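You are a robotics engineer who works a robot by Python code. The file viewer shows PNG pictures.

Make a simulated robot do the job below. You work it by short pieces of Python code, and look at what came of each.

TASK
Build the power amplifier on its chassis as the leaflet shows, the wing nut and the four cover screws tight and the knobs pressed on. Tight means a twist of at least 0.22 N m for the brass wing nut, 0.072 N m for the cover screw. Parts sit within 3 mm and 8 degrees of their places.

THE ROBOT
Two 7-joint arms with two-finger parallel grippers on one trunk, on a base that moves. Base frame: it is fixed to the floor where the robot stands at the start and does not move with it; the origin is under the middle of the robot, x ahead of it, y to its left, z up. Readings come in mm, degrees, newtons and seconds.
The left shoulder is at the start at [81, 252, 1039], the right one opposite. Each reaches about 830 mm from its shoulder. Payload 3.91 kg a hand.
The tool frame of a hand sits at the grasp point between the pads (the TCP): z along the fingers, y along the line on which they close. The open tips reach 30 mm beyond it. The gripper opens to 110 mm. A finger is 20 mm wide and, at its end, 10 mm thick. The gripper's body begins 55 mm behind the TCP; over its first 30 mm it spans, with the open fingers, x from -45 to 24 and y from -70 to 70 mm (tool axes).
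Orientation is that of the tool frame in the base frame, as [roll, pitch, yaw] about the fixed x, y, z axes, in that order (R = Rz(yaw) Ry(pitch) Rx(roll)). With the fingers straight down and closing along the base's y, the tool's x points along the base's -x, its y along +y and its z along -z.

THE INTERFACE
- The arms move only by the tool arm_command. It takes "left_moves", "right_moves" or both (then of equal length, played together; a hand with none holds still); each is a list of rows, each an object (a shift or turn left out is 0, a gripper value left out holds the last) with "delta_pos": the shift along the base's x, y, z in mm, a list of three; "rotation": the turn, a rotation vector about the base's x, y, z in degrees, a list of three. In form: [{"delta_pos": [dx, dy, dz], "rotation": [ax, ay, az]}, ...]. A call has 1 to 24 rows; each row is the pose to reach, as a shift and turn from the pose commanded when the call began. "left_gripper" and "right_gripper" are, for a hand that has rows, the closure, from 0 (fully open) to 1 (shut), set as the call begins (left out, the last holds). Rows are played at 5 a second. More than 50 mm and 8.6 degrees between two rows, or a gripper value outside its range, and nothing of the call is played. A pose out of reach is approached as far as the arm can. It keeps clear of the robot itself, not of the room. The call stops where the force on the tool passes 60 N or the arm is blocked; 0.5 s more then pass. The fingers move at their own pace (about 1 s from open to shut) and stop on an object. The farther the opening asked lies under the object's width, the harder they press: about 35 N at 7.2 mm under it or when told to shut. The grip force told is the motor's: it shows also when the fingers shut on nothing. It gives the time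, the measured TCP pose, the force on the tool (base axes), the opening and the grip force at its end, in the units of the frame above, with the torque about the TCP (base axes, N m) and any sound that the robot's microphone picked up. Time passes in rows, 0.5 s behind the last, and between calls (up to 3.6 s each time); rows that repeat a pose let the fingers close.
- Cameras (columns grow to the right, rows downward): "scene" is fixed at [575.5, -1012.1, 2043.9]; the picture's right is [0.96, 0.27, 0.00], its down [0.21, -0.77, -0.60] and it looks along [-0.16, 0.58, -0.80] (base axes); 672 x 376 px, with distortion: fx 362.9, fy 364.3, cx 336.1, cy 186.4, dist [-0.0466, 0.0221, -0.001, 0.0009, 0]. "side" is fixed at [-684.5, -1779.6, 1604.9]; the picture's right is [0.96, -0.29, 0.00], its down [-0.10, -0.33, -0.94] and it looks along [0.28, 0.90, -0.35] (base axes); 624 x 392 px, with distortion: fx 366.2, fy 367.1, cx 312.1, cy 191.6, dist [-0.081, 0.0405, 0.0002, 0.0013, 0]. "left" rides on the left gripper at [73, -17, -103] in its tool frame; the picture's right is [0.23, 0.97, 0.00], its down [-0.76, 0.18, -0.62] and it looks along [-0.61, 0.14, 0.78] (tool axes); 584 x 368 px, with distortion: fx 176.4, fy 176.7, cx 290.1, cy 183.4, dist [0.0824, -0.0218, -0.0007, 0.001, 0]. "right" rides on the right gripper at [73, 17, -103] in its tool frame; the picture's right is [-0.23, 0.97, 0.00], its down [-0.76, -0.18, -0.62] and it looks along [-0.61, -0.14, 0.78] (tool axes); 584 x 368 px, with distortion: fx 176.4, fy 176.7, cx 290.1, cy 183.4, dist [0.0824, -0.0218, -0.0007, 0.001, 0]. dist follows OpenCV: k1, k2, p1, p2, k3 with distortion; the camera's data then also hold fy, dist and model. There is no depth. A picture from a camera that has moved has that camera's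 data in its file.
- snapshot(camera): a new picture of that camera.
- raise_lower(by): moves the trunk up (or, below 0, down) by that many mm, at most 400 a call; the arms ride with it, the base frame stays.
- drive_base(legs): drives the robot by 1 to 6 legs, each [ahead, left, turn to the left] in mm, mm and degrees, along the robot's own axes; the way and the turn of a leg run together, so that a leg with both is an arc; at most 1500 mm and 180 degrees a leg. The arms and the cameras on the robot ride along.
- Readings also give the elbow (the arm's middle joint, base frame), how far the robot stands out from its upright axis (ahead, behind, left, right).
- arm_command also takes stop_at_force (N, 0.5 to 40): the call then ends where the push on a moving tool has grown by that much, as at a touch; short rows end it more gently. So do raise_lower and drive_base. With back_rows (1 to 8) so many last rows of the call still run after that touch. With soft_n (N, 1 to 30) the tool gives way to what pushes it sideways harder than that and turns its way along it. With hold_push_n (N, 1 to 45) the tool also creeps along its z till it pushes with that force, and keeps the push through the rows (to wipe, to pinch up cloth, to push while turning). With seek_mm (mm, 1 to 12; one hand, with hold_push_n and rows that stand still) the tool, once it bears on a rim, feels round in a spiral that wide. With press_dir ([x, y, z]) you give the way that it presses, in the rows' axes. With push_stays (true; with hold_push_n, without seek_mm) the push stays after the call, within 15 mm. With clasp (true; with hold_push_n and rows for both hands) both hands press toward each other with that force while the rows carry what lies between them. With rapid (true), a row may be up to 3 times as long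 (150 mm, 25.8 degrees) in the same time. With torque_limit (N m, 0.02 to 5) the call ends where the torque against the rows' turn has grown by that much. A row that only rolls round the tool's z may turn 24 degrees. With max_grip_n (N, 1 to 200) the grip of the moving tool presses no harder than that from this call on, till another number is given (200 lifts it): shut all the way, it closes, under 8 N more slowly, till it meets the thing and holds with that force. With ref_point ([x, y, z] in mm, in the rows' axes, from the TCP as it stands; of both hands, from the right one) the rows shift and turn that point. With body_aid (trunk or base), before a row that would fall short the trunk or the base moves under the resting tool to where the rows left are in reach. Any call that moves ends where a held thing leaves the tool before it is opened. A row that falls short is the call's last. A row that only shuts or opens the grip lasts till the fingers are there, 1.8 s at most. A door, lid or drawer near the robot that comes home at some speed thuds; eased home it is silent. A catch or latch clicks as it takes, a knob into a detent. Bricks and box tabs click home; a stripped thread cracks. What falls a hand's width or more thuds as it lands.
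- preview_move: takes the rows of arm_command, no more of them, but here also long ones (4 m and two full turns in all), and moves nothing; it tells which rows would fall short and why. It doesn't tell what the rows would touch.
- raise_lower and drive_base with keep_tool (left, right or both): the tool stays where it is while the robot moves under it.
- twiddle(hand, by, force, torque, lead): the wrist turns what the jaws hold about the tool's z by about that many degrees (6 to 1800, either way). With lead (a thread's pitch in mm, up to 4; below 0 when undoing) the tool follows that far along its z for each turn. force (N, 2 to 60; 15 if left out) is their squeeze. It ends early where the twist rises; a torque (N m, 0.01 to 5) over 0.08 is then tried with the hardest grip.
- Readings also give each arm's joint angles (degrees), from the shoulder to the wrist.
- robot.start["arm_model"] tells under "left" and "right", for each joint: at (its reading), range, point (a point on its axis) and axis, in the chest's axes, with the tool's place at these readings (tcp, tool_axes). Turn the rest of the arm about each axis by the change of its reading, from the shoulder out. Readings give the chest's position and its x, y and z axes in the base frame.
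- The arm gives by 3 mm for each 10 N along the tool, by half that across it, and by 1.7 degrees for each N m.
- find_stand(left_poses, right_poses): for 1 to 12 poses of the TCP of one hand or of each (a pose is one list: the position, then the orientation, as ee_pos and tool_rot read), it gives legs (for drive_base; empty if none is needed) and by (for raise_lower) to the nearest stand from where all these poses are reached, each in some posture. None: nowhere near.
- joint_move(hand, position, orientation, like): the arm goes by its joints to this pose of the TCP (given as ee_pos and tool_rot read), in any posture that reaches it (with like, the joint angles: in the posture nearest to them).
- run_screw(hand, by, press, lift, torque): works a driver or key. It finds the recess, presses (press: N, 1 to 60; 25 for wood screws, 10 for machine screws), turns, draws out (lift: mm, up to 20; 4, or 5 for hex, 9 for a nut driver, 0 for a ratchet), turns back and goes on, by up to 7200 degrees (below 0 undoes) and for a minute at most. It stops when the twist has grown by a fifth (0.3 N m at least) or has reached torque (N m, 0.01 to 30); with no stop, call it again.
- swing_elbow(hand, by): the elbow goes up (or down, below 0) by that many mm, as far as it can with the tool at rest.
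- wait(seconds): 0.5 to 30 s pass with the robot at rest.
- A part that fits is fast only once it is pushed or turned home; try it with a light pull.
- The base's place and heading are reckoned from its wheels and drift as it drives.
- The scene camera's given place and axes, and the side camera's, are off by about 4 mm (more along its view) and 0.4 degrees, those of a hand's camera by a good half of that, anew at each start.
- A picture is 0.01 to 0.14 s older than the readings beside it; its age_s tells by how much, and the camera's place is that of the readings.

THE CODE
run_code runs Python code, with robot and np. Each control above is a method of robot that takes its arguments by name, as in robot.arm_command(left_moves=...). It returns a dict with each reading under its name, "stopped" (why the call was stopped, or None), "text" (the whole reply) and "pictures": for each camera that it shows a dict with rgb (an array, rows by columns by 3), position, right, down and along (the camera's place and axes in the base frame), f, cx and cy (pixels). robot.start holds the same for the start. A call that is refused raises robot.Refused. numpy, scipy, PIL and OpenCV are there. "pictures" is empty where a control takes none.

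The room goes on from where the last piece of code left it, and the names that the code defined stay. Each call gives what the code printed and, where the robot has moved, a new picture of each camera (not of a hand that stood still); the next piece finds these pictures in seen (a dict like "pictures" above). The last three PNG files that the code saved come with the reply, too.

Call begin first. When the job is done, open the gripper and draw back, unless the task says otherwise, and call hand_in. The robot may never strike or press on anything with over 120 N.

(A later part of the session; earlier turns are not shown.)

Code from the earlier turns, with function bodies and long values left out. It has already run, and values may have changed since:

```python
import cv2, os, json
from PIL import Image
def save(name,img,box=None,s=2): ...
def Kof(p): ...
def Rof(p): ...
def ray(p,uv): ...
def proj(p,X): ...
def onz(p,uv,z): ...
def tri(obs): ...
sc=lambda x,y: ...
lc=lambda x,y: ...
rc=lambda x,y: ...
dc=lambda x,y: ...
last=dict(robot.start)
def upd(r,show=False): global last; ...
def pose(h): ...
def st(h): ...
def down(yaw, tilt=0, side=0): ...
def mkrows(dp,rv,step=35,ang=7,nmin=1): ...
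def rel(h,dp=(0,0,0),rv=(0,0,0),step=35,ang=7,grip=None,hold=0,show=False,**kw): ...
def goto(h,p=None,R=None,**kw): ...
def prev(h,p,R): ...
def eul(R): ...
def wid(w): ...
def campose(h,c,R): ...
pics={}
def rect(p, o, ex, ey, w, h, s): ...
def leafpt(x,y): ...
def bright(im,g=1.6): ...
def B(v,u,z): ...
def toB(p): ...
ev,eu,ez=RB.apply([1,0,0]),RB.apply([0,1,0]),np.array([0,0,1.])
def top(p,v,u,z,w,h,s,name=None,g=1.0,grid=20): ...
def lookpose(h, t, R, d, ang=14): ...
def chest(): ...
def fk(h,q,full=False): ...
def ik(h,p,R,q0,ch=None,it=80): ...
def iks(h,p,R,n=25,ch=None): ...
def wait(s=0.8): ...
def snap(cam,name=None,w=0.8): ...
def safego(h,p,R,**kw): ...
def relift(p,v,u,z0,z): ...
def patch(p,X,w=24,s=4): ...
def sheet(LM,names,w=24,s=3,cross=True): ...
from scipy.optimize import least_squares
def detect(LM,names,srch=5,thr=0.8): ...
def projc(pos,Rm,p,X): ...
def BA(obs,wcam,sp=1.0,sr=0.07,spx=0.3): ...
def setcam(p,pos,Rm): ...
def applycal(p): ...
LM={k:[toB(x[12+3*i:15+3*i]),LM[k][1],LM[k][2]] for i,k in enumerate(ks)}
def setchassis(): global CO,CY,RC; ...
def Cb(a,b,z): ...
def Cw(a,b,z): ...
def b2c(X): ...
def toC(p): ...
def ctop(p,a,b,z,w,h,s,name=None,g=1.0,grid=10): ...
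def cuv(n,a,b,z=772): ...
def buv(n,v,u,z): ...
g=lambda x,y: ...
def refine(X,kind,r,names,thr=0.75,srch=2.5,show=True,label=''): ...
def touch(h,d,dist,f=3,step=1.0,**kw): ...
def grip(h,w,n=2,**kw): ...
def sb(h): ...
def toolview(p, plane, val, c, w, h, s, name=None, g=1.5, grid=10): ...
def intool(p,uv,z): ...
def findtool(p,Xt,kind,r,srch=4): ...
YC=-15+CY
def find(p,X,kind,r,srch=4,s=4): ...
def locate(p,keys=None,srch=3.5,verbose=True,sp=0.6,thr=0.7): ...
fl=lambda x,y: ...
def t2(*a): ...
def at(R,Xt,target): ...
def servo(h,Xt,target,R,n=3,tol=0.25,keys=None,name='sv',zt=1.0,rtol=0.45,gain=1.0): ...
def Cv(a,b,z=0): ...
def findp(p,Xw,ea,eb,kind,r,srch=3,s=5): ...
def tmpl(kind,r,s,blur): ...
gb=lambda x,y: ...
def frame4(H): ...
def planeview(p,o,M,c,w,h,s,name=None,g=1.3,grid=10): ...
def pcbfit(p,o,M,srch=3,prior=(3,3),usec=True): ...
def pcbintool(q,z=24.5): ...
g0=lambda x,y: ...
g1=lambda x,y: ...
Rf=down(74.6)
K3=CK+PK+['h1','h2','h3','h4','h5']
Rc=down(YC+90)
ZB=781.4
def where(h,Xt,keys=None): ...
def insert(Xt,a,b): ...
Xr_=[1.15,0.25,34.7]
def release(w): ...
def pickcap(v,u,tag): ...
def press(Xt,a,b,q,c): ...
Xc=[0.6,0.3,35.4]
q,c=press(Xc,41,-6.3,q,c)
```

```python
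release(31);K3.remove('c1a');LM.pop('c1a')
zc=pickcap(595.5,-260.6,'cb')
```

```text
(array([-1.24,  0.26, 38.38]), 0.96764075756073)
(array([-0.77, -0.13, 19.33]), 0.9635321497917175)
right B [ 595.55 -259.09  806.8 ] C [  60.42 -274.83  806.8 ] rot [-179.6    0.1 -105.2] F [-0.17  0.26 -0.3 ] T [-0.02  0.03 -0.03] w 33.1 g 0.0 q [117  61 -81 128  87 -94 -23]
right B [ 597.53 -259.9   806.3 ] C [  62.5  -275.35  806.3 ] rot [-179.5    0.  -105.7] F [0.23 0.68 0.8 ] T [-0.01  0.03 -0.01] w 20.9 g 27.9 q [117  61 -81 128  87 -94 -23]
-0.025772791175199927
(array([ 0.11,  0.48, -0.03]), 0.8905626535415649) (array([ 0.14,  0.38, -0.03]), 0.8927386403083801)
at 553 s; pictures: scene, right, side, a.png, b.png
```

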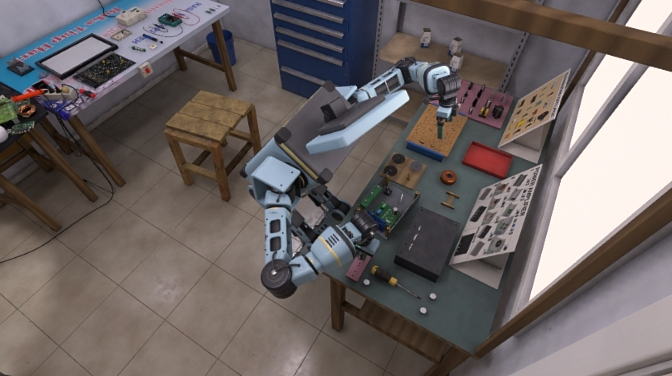

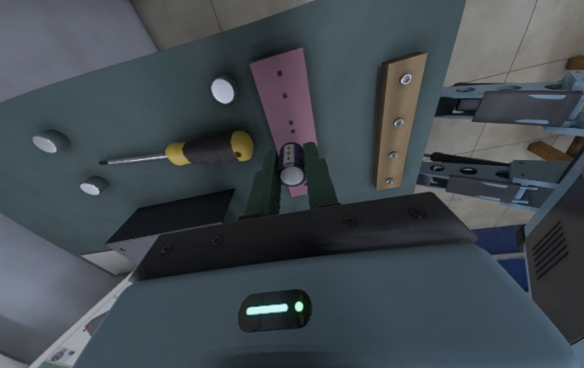

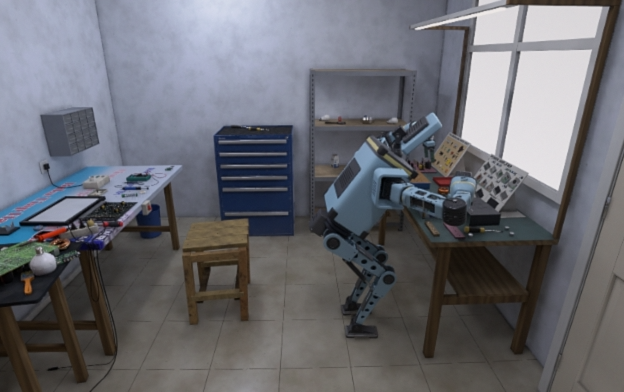

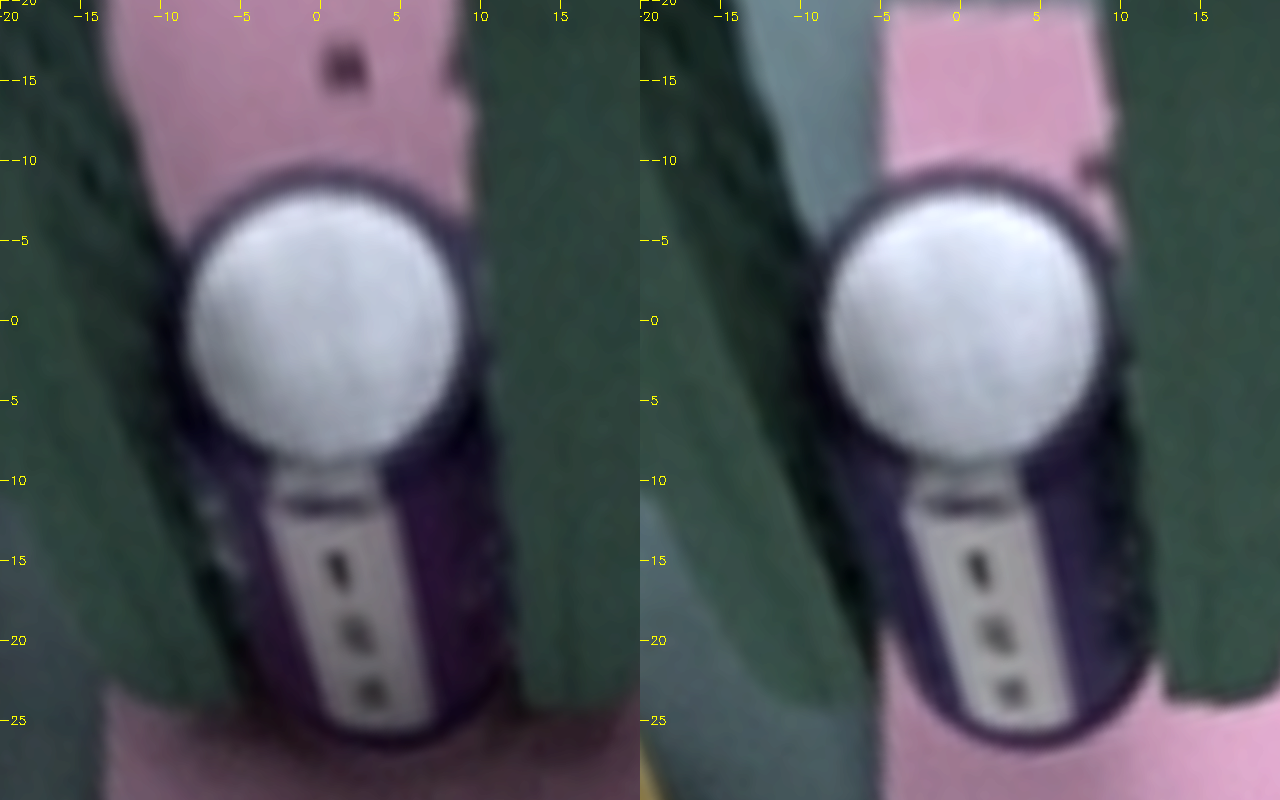

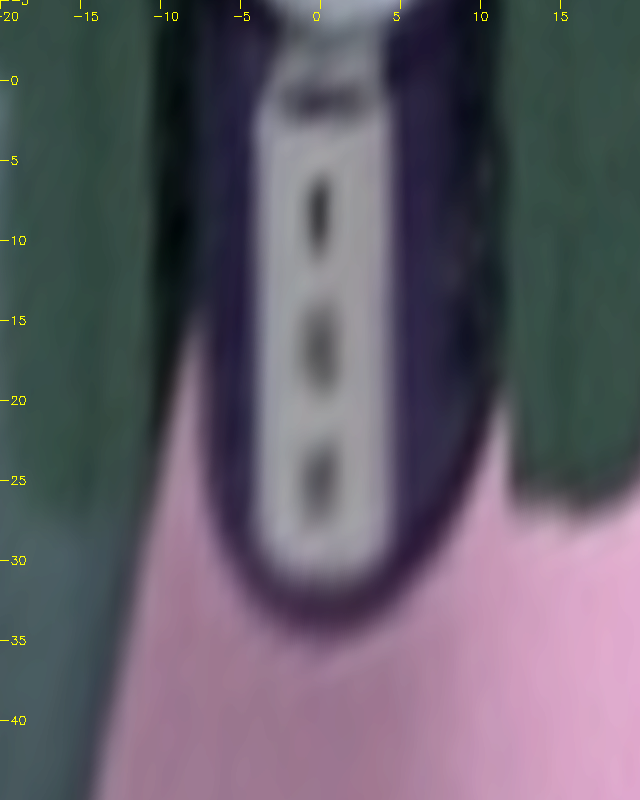

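```python
Xc=[0.1,0.3,35.3]
q,c=insert(Xc,41,-46.2);q,c=press(Xc,41,-46.2,q,c)
```

```text
located ['pBR', 'shM', 'shR', 'c2a', 'h2', 'h3', 'h4'] [ 0.36 -0.43  0.93] res px 0.41
 err C [-0.17  0.22 -5.37] rot [ 0.08 -0.09  0.25]
located ['pBR', 'shM', 'shR', 'c2a', 'h2', 'h3', 'h4'] [ 0.53 -1.18  1.71] res px 0.36
 err C [-0.2   0.13 -0.31] rot [ 0.06 -0.06  0.25]
located ['pBR', 'h2', 'h3', 'h4'] [-0.65 -1.02 -0.29] res px 0.54
 err C [-0.7  -0.61 -2.22] rot [ 0.09 -0.08  0.28]
located ['pBR', 'h2', 'h3', 'h4'] [-0.99 -1.14  0.53] res px 0.54
 err C [-0.06  0.03 -0.99] rot [ 0.09 -0.03  0.28]
STOPPED: stopped in row 11 (right hand): the force on the tool changed by as much as was asked; the commanded pose now lies on the row's line, as far along as the tool got
right B [610.03 -28.38 821.7 ] C [ 41.24 -44.46 821.7 ] rot [ 179.9   -0.1 -113.5] F [0.09 0.44 0.2 ] T [ 0.   -0.01 -0.01] w 20.9 g 27.6 q [123  20 -86 110  89 -94   9]
located ['pBR', 'h2', 'h3', 'h4'] [ 0.02 -1.13 -0.22] res px 0.36
AT [ 40.95 -46.18 785.69]
  >> heard: snap
right B [610.97 -28.02 815.  ] C [ 42.12 -43.97 815.  ] rot [ 180.    -0.1 -113.5] F [-0.84 -0.74  5.7 ] T [0.   0.06 0.02] w 20.9 g 27.4 q [122  20 -86 110  88 -94   9]
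located ['pBR', 'h2', 'h3'] [-1.21 -1.11  0.61] res px 0.26
AT [ 41.02 -45.69 780.83]
at 569 s; pictures: scene, right, side, a.png
```

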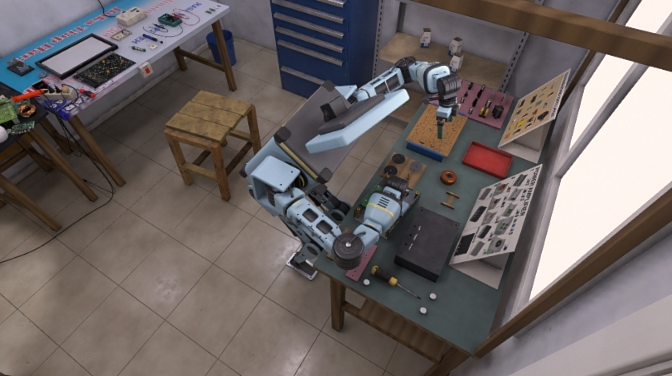

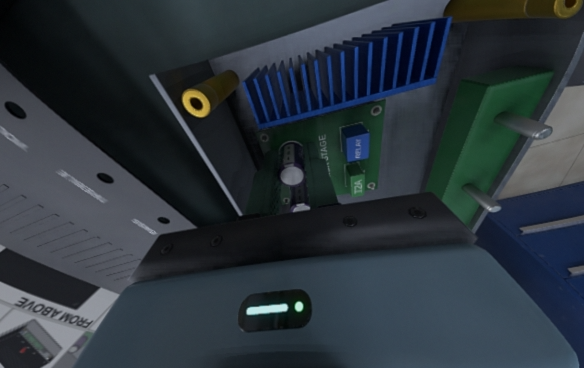

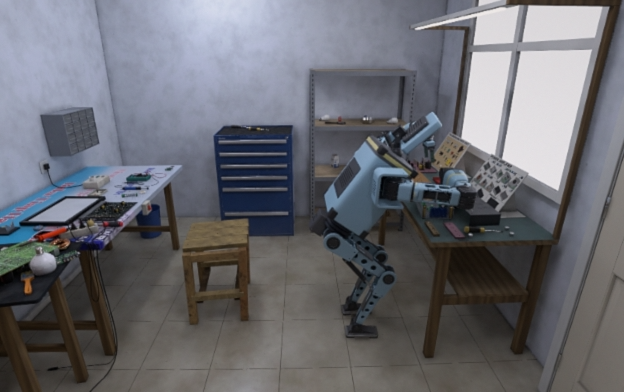

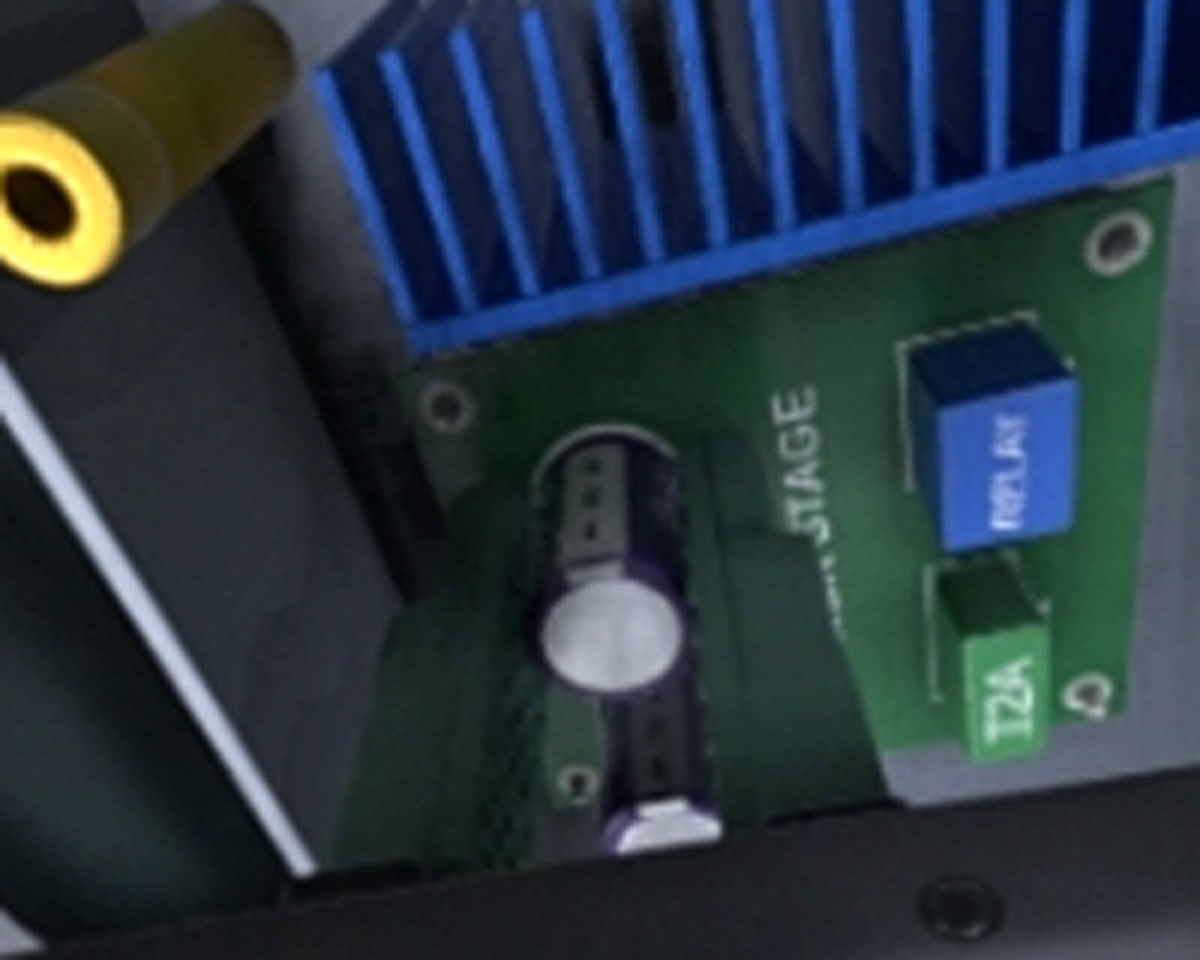

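```python
release(31);K3.remove('c2a');LM.pop('c2a')
R=down(YC+20,0);goto('right',lookpose('right',Cw(15,-30,795),R,215,10),R,grip=0)
q=snap('right','v4');locate(q,K3);ctop(q,10,-30,800,190,140,6,'a.png',1.6)
for n,(v,u) in dict(pad1=(502,215),pad2=(504,299),steel=(588,296),nut=(583,220),tor=(746,308),stud=(611,83)).items():
    for h,q0 in(('left',[130,50,-85,120,90,-92,60]),('right',[130,0,-85,90,90,-92,60])):
        for z in(810,880):
            qq,e,m,el=ik(h,B(v,u,z),down(-15),q0);print(n,h,z,np.round(qq),round(e,1),round(m,1),el)
```

```text
located ['pBR', 'stud', 'h1', 'h2', 'h3', 'h5'] [-0.75 -2.01 -0.01] res px 0.41
pad1 left 810 [127.  58. -93. 143.  89. -88.  87.] 15.0 1.0 [ 455.42  520.25 1008.71]
pad1 left 880 [136.  58. -86. 143. 104. -93.  86.] 4.4 1.0 [ 453.28  518.84 1045.71]
pad1 right 810 [127. -22. -92.  81.  92. -87. 104.] 16.4 1.0 [ 553.35  -98.63 1013.89]
pad1 right 880 [139. -22. -89.  79. 103. -88. 103.] 13.7 1.0 [ 545.49  -98.62 1073.88]
pad2 left 810 [121.  77. -86. 143.  89. -90.  67.] 10.4 1.0 [357.29 570.69 998.81]
pad2 left 880 [132.  76. -81. 143. 103. -98.  68.] 0.2 1.0 [ 361.93  568.8  1022.19]
pad2 right 810 [125. -22. -91.  60.  90. -89.  98.] 162.8 1.0 [ 553.44  -98.61 1002.64]
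pad2 right 880 [139. -22. -89.  59. 104. -89.  96.] 158.6 1.0 [ 544.69  -98.62 1077.15]
steel left 810 [124.  67. -89. 128.  89. -90.  60.] 0.0 16.0 [ 410.5   548.51 1001.95]
steel left 880 [134.  67. -87. 127.  99. -97.  61.] 0.0 17.3 [ 412.32  546.58 1029.73]
steel right 810 [125. -22. -90.  44.  90. -90.  82.] 181.9 1.0 [ 553.43  -98.61 1001.69]
steel right 880 [136. -22. -90.  42. 100. -92.  81.] 180.8 1.0 [ 548.19  -98.61 1061.17]
nut left 810 [126.  55. -92. 129.  89. -89.  74.] 0.0 14.7 [ 471.29  507.65 1007.05]
nut left 880 [135.  54. -88. 128. 100. -94.  74.] 0.0 16.0 [ 469.97  505.97 1043.27]
nut right 810 [126. -22. -92.  65.  92. -88.  89.] 24.2 1.0 [ 553.44  -98.63 1008.64]
nut right 880 [136. -22. -90.  63. 101. -91.  88.] 25.0 1.0 [ 547.93  -98.61 1062.51]
tor left 810 [126.  49. -91.  90.  90. -89.  41.] 0.0 26.1 [ 494.17  486.41 1005.64]
tor left 880 [134.  49. -92.  89.  96. -95.  40.] 0.0 20.2 [ 493.98  483.88 1041.09]
tor right 810 [125. -22. -91.  10.  89. -85.  56.] 294.7 1.0 [ 553.4   -98.61 1000.15]
tor right 880 [133. -22. -89.  10.  94. -89.  56.] 284.0 1.0 [ 550.97  -98.61 1043.88]
stud left 810 [128.  29. -94. 115.  91. -87.  86.] 0.0 28.3 [ 561.16  387.15 1017.01]
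stud left 880 [136.  29. -90. 114. 100. -91.  85.] 0.0 24.4 [ 556.48  386.69 1061.17]
stud right 810 [128.   1. -94.  92.  92. -86.  92.] 0.0 23.6 [ 589.17 -224.41 1017.83]
stud right 880 [136.   1. -90.  91. 100. -90.  91.] 0.0 23.6 [ 584.17 -224.48 1064.29]
at 577 s; pictures: scene, right, side, a.png
```

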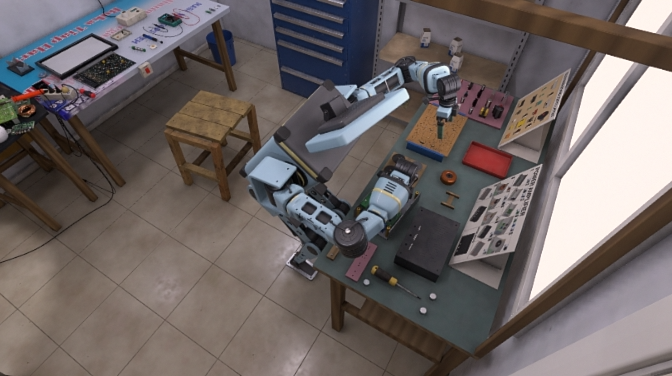

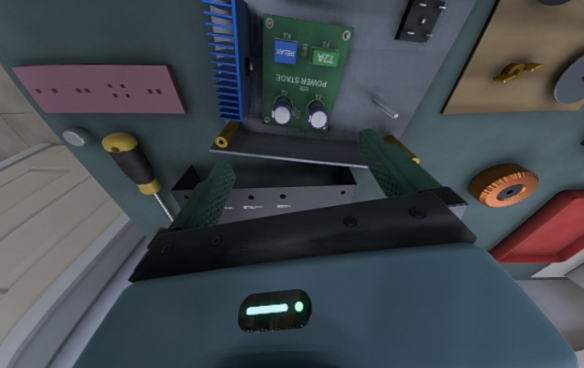

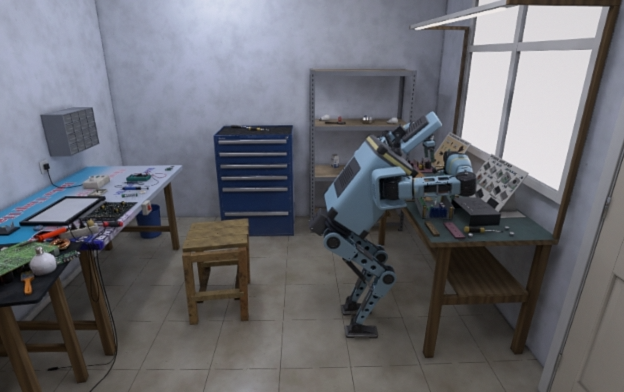

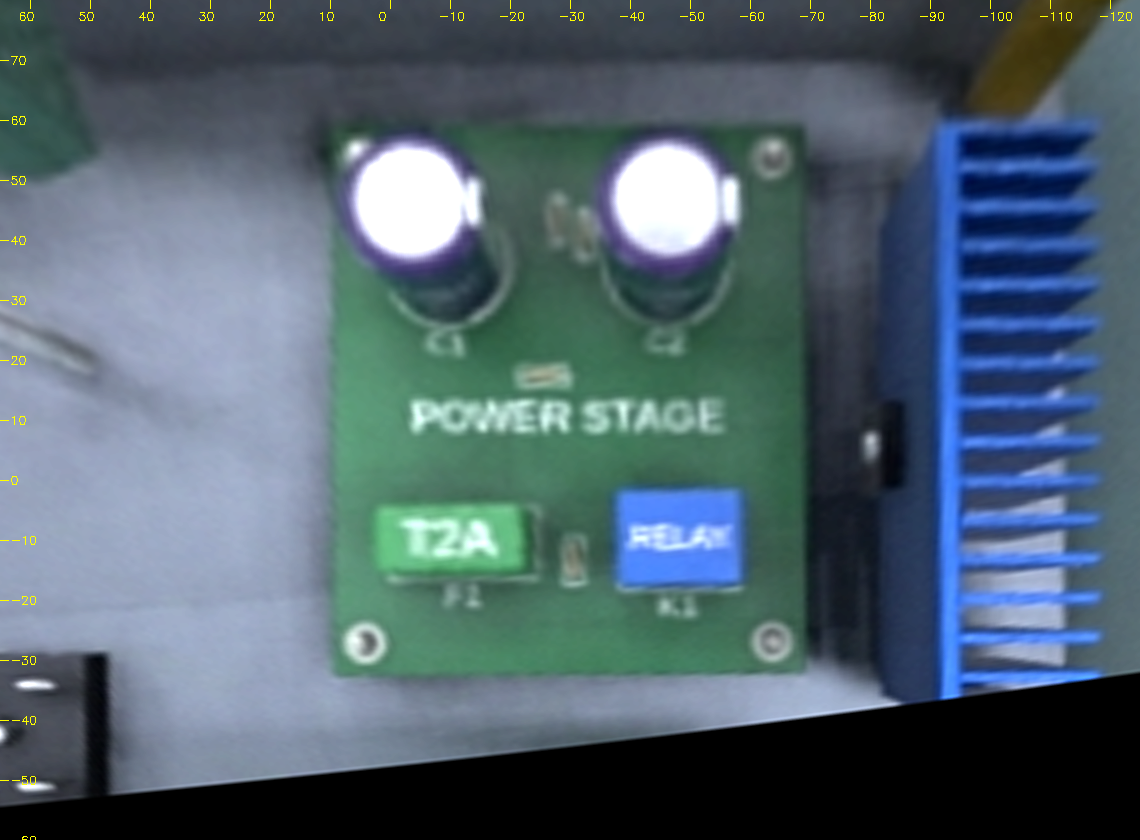

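```python
goto('right',B(600,-100,980),down(-15,10));goto('right',B(640,-300,1000),down(-15,15))
upd(robot.drive_base(legs=[[-70,0,0]]));print(last['robot x, y, heading'])
for i,(y,t,s,d,v,u) in enumerate([(-15,0,0,200,520,255),(-100,10,0,200,545,255),(-105,50,0,200,545,255),(-50,0,0,180,585,250)]):
    R=down(y,t,s);p=lookpose('left',B(v,u,780),R,d,15);p[2]=max(p[2],865);print(toB(p))
    if safego('left',p,R): q=snap('left','di%d'%i);locate(q,K3+['tor'])
top(pics['di0'],540,255,785,190,190,6,'a.png',1.4);top(pics['di3'],540,255,785,190,190,6,'b.png',1.4)
save('c.png',bright(pics['di2']['rgb'],1.5)[::-1,::-1],(130,170,450,350),5)
```

```text
[96.7, -25.2, -15.1]
[541.24 272.   870.19]
located ['pFL', 'h1', 'h2'] [ 0.38 -0.    0.63] res px 0.26
[562.39 251.25 872.5 ]
located ['tor'] [ 0.52 -0.71  0.81] res px 0.06
[562.   310.44 865.  ]
located ['tor'] [-0.2  -0.93  0.77] res px 0.03
[616.39 248.78 865.  ]
located ['pFL'] [ 0.33 -0.33  0.25] res px 0.02
at 593 s; pictures: scene, right, left, side, a.png, b.png, c.png
```

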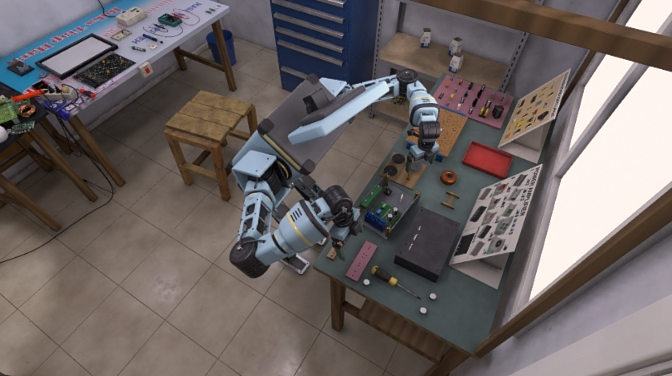

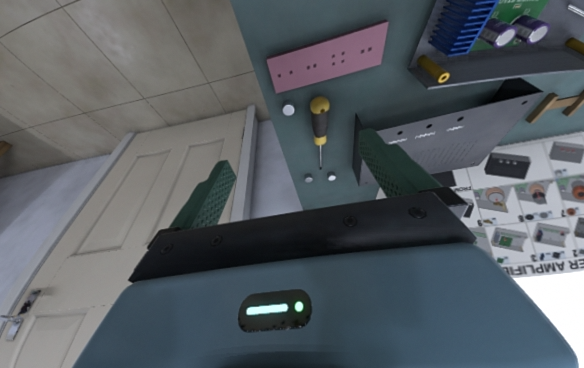

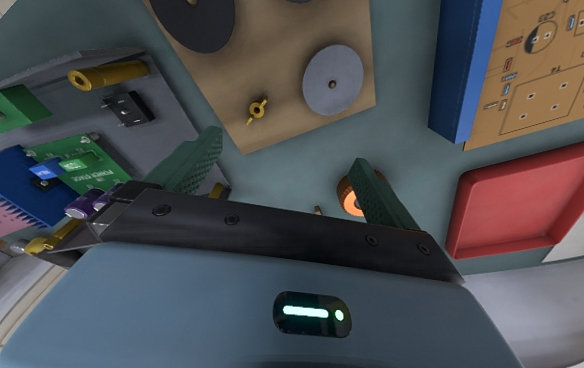

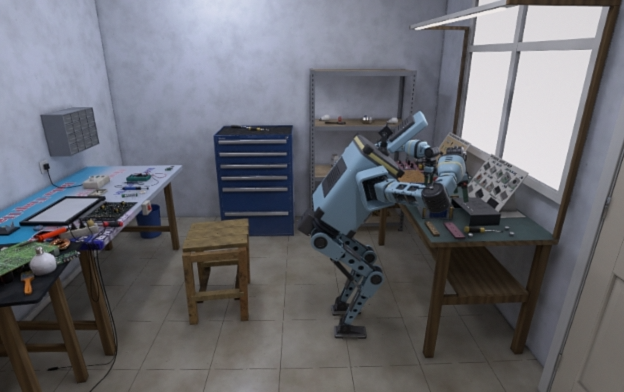

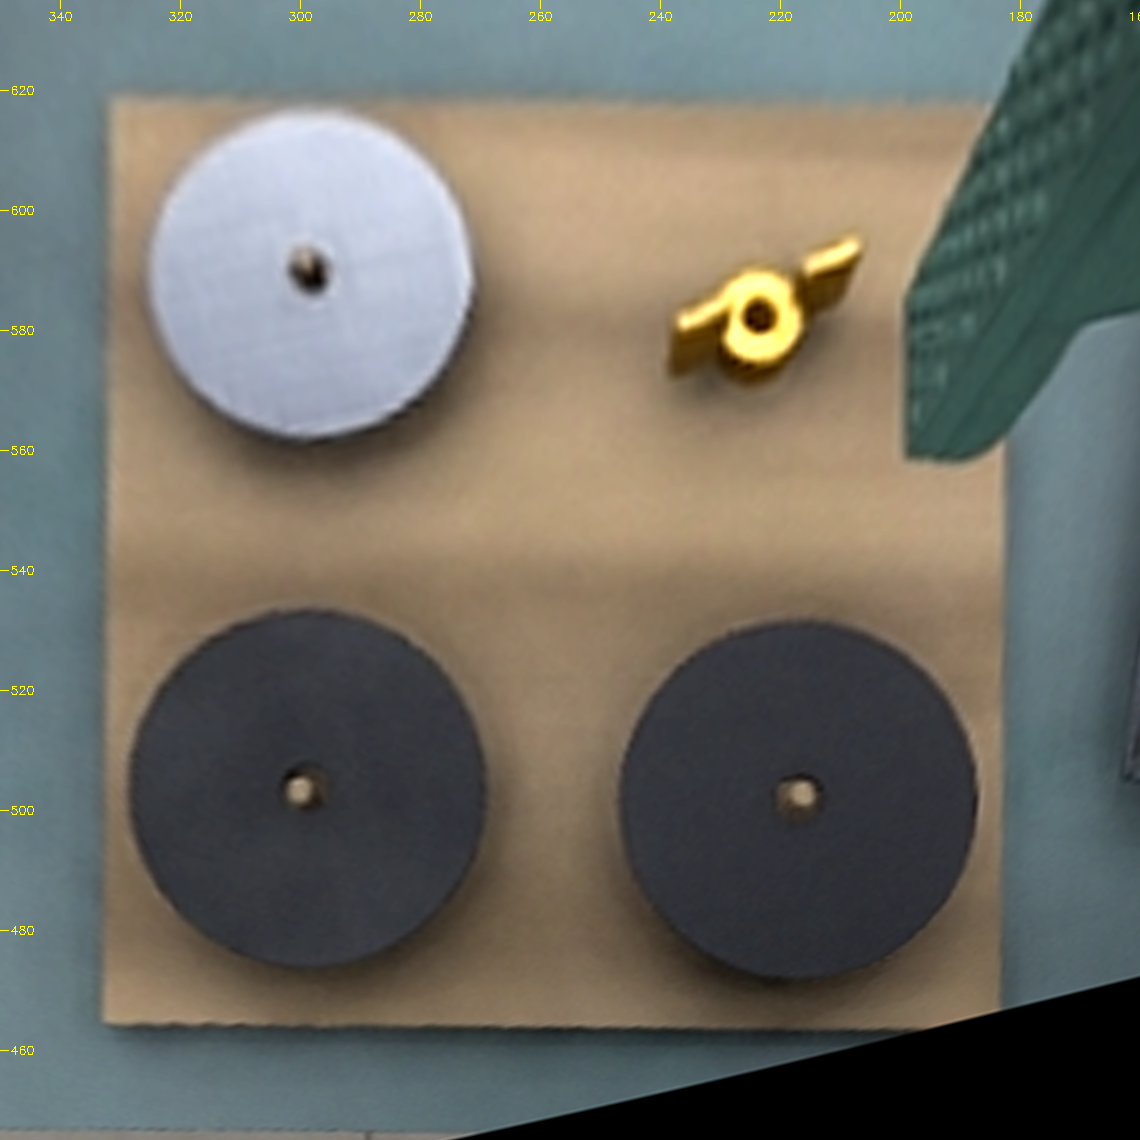

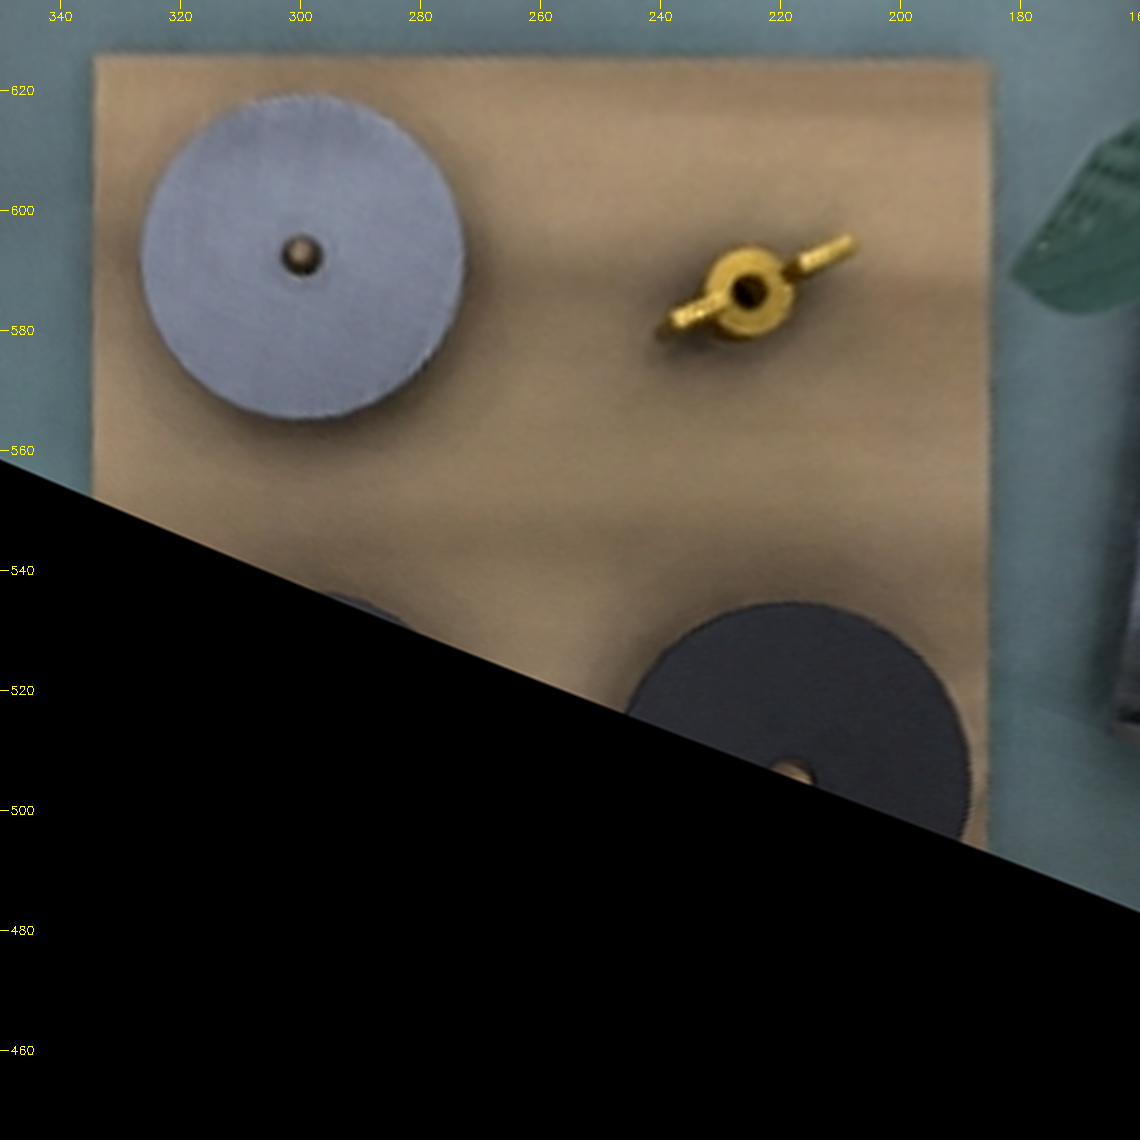

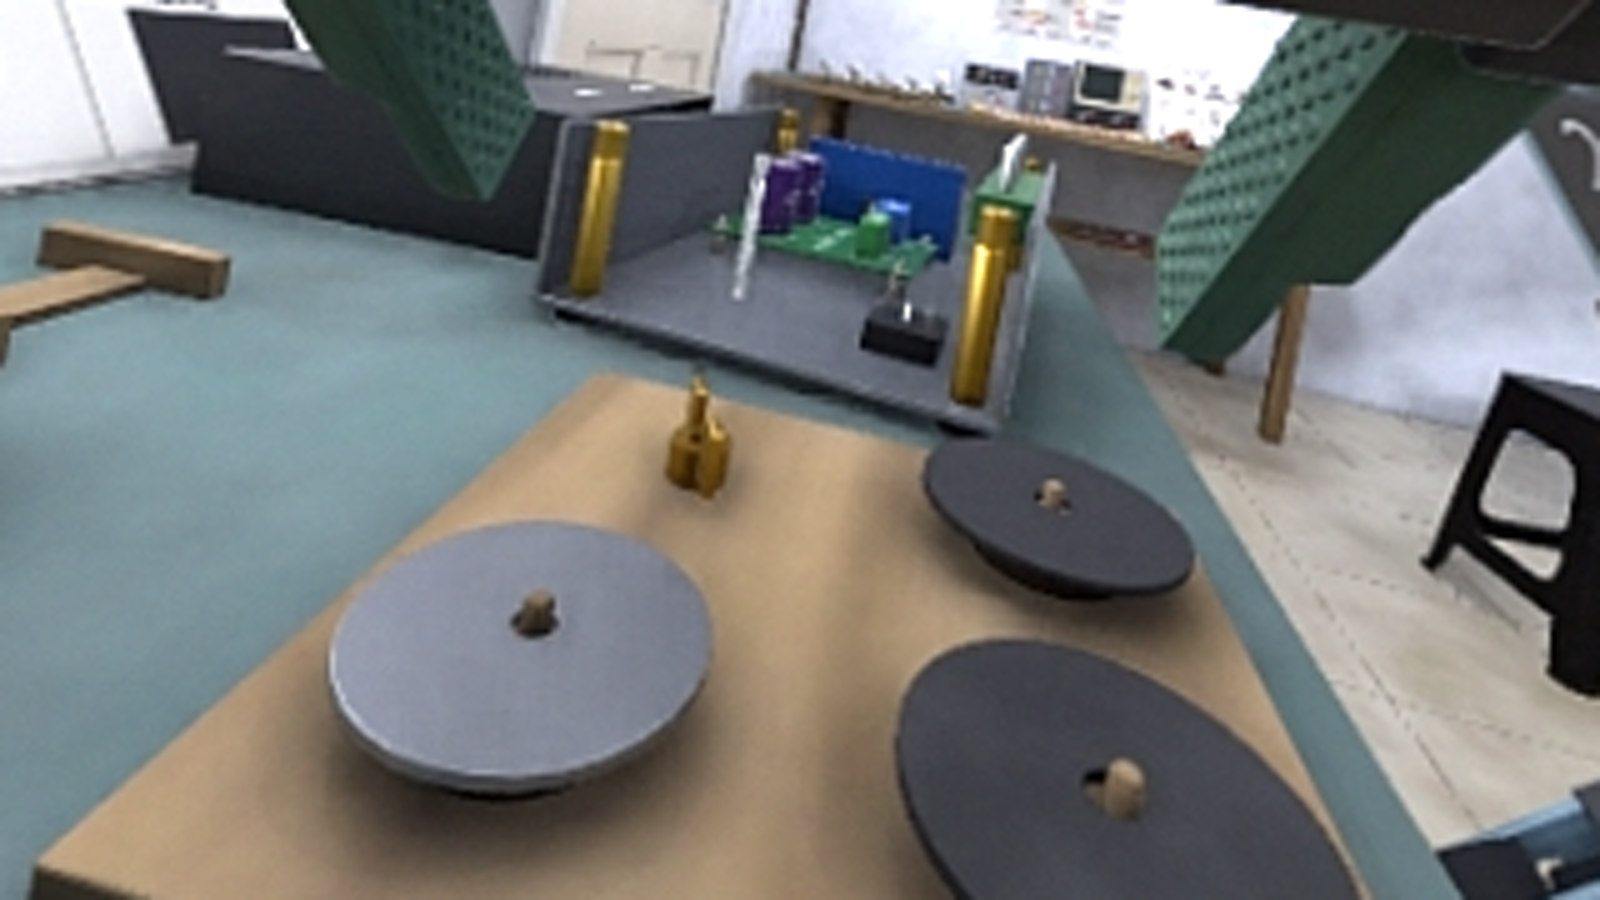

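```python
def circ(p,X,r,dr=4,sign=0,ea=None,eb=None,it=2):
    # X world; returns world centre, radius, inliers, rms
    ea=ev if ea is None else ea;eb=eu if eb is None else eb;X=np.array(X,float)
    for _ in range(it):
        s=5;W=2*(r+dr+3);im=rect(p,X,ea,eb,W,W,s).astype(np.float32);c=im.shape[0]/2-.5
        im=cv2.GaussianBlur(im,(0,0),1.5);th=np.arange(120)*np.pi/60;rr=np.arange(r-dr,r+dr,0.1)
        pol=cv2.remap(im,(c+s*np.outer(np.cos(th),rr)).astype(np.float32),(c+s*np.outer(np.sin(th),rr)).astype(np.float32),cv2.INTER_LINEAR)
        d=np.gradient(pol,axis=1);gm=np.linalg.norm(d,axis=2) if sign==0 else sign*d.mean(2)
        gm[(pol.sum(2)<3).any(1)]=0
        j=gm.argmax(1);ok=(gm.max(1)>0.3)&(j>1)&(j<len(rr)-2)
        if ok.sum()<20: return None
        px,py=rr[j][ok]*np.cos(th[ok]),rr[j][ok]*np.sin(th[ok])
        f=least_squares(lambda x:np.hypot(px-x[0],py-x[1])-x[2],[0,0,r],loss='cauchy',f_scale=0.2)
        X=X+f.x[0]*ea+f.x[1]*eb;r=f.x[2];res=np.hypot(px-f.x[0],py-f.x[1])-r;dr=min(dr,2.5)
    return X,r,int((abs(res)<0.4).sum())
def circ3(X,r,names,sign=0):
    X=B(*X)
    for _ in range(3):
        fs=[(pics[n],circ(pics[n],X,r,4,sign)) for n in names];fs=[(p,f) for p,f in fs if f and f[2]>45]
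        X,e=tri([(p,proj(p,f[0])[0]) for p,f in fs]);r=np.median([f[1] for p,f in fs])
    print(toB(X),'r',round(r,2),[(round(f[1],1),f[2]) for p,f in fs],e);return toB(X),r
dn=['di0','di1','di2','di3','s4']
pad1=circ3([503,216,779],30.5,dn);pad2=circ3([504,299,779],30.5,dn);steel=circ3([593,299.5,779],27.5,dn)
nut=refine([586,224,777],'dark',2.6,dn+['hs6','hs7','hs9'],0.6,label='nut')
```

```text
[503.17 215.7  778.75] r 30.89 [(np.float64(30.9), 102), (np.float64(31.2), 82), (np.float64(30.9), 58), (np.float64(31.2), 58), (np.float64(30.7), 106)] [0.16 0.16 0.28 0.63 0.78]
[505.07 300.03 778.84] r 30.94 [(np.float64(30.9), 96), (np.float64(31.2), 74), (np.float64(30.8), 80), (np.float64(31.0), 80)] [0.34 0.15 0.19 0.64]
[593.82 299.64 778.56] r 27.81 [(np.float64(27.7), 116), (np.float64(27.9), 111), (np.float64(28.1), 105), (np.float64(27.8), 113), (np.float64(27.8), 97)] [0.38 0.22 0.24 0.74 0.8 ]
nut 3 B [588.31 222.03 774.06] C [-16.62 200.14 774.06] rms 0.09
at 593 s; pictures: none, as the robot has not moved
```

```python
Rd=down(YC)
def circtool(q,z,r,sign=0,x0=(0,0)):
    f=circ(q,q['pt']+q['Rt'].apply([x0[0],x0[1],z]),r,4,sign,q['Rt'].apply([1,0,0]),q['Rt'].apply([0,1,0]))
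    return q['Rt'].inv().apply(f[0]-q['pt']),round(f[1],2),f[2]
def pickdisc(X,r,zin,tag,force=12,R=None):
    R=R or Rd
    goto('left',B(X[0],X[1],890),R);goto('left',B(X[0],X[1],X[2]+48),R,grip=wid(2*r+11),step=20,hold=3)
    q=snap('left',tag+'0');z=toB(q['pt'])[2]-X[2];f=circtool(q,z,r);print(f,last['left_width'])
    rel('left',q['Rt'].apply([f[0][0],f[0][1],0])+[0,0,-(z-zin)+8],step=5)
    q=snap('left',tag+'0');z=toB(q['pt'])[2]-X[2];f=circtool(q,z,r);print(f)
    rr=rel('left',q['Rt'].apply([f[0][0],f[0][1],0])+[0,0,-(z-zin)],step=1.5,stop_at_force=3);sb('left')
    grip('left',0,3,max_grip_n=force);qa=snap('left',tag+'1');z=toB(qa['pt'])[2]-X[2];sb('left');print(circtool(qa,z,r))
    rel('left',[0,0,14],step=1.5,stop_at_force=6);rel('left',[0,0,30],step=8);q=snap('left',tag+'2');f=circtool(q,z,r);print(f);sb('left')
    Image.fromarray(np.hstack([toolview(x_,'z',z,(0,0),2*r+20,2*r+20,8,None,1.8,10) for x_ in(qa,q)])).save('a.png')
    return f[0]
Xd=pickdisc(pad1[0],31,24.5,'p1')
```

```text
(array([ 0.79,  0.25, 47.64]), np.float64(30.64), 112) 73.8
(array([ 0.54,  0.17, 34.19]), np.float64(30.79), 109)
left B [501.55 216.9  803.  ] C [-101.72  182.46  803.  ] rot [-179.9   -0.4  156.4] F [-0.14 -0.24 -1.1 ] T [0.02 0.01 0.02] w 73.8 g 0.0 q [ 132   54 -101  131   90  -83   68]
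left B [501.55 216.9  802.9 ] C [-101.72  182.46  802.9 ] rot [-179.9   -0.4  156.4] F [ 0.21  0.37 -0.2 ] T [-0.01  0.04 -0.03] w 60.7 g 9.8 q [ 132   54 -101  131   90  -83   68]
(array([-0.51,  0.17, 24.17]), np.float64(30.87), 88)
(array([-0.17,  0.06, 24.17]), np.float64(31.05), 83)
left B [502.38 216.5  846.9 ] C [-100.84  182.19  846.9 ] rot [-179.9   -0.4  156.4] F [-0.3   0.75  0.2 ] T [-0.01  0.02 -0.01] w 60.7 g 9.8 q [136  54 -98 131  96 -87  67]
at 607 s; pictures: scene, left, side, a.png
```

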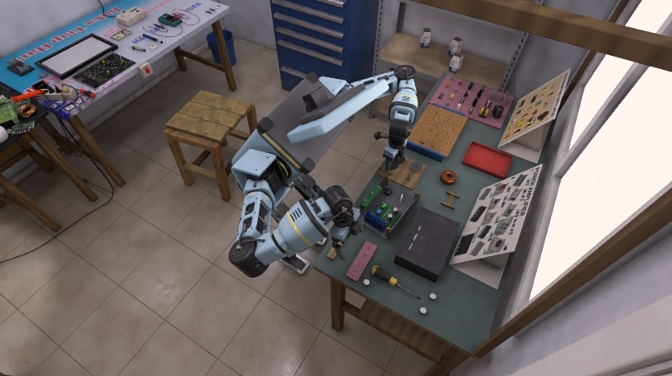

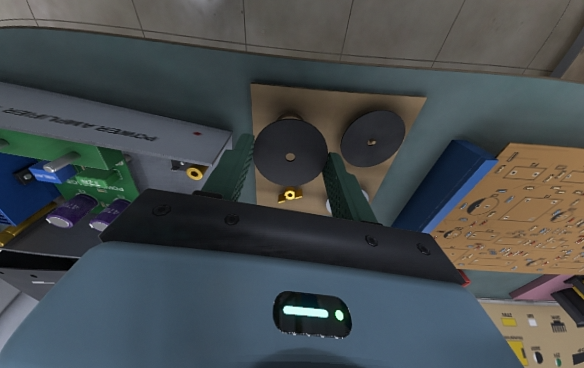

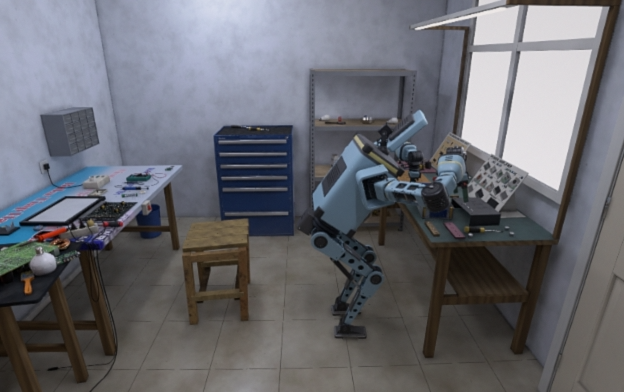

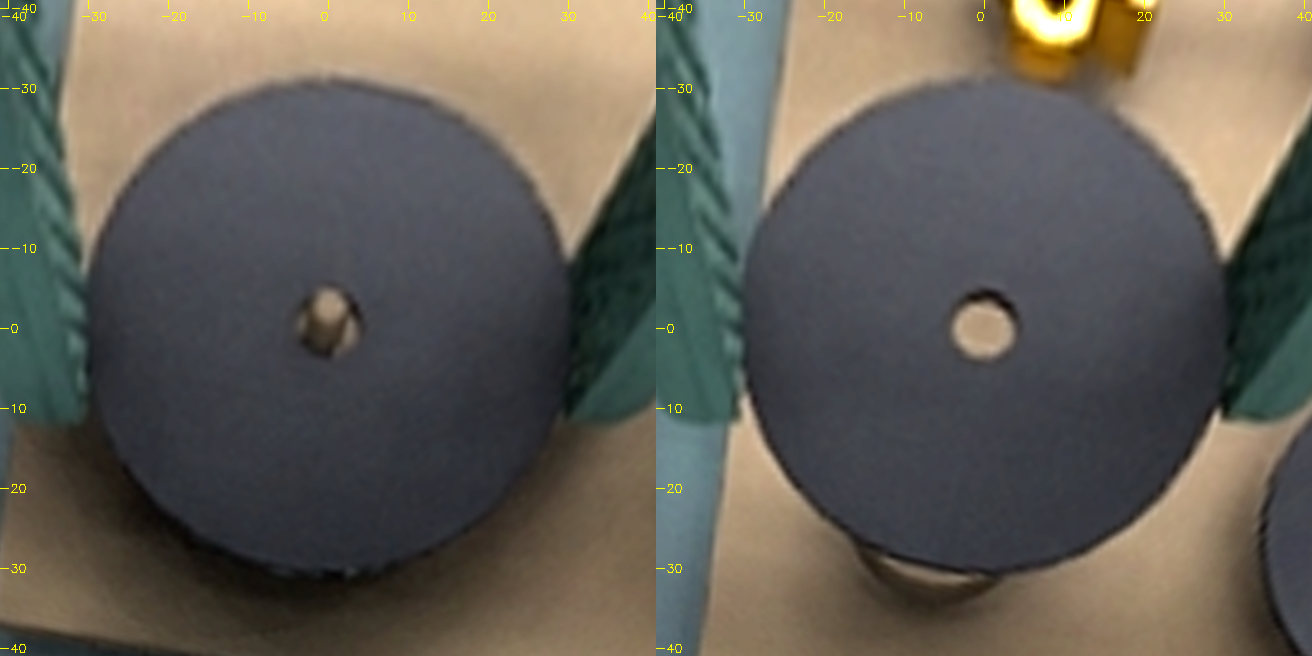

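```python
KS=['pBL','pBR','pFL','pFR','shL','shM','shR','h1','h2','h3','h4','h5']
SA,SB=b2c(LM['stud'][0])[:2];print(SA,SB)
def overstud(Xt,z,R=None):
    R=R or Rd
    p,_=pose('left');goto('left',[p[0],p[1],925]);goto('left',at(R,Xt,Cw(SA,SB,z+40)),R)
    q=servo('left',Xt,Cw(SA,SB,z+20),R,1,keys=KS+['stud'],tol=0.5)
    rel('left',[0,0,-17],step=6)
    q=servo('left',Xt,Cw(SA,SB,z),R,3,keys=KS,tol=0.45,gain=0.8,zt=1.5);return q
Xd=[-0.35,0.06,24.2]
q=overstud(Xd,834)
r=touch('left',[0,0,-1],16,2.5,1);q,c=where('left',Xd,KS);sb('left')
save('a.png',bright(q['rgb'],1.5),(190,70,390,230),6)
```

```text
26.01432510127886 65.89874936730381
located ['pBL', 'pBR', 'h1', 'h4', 'h5'] [ 0.3  -1.87  0.4 ] res px 0.4
 err C [  0.25   0.87 -19.15] rot [ 0.21  0.16 -0.21]
located ['pBL', 'pBR', 'h4', 'h5'] [-0.21 -1.92  0.54] res px 0.27
 err C [ 0.58 -0.   -1.14] rot [ 0.22  0.18 -0.25]
located ['pBL', 'pBR', 'h4', 'h5'] [-0.62 -1.35 -0.09] res px 0.31
 err C [ 0.14  0.27 -4.38] rot [ 0.21  0.13 -0.24]
located ['pBL', 'pBR', 'h4', 'h5'] [-0.46 -0.66  0.06] res px 0.29
 err C [-0.1   0.   -1.01] rot [ 0.21  0.12 -0.26]
located ['pBR', 'h4', 'h5'] [-0.48 -0.73  0.57] res px 0.34
AT [ 25.54  66.9  819.39]
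left B [611.04  84.94 842.9 ] C [ 25.77  67.81 842.9 ] rot [-179.8    0.2  156.8] F [-0.32  0.02 -0.4 ] T [ 0.03  0.04 -0.02] w 60.7 g 9.9 q [133  26 -97 100  97 -85  66]
at 620 s; pictures: scene, left, side, a.png
```

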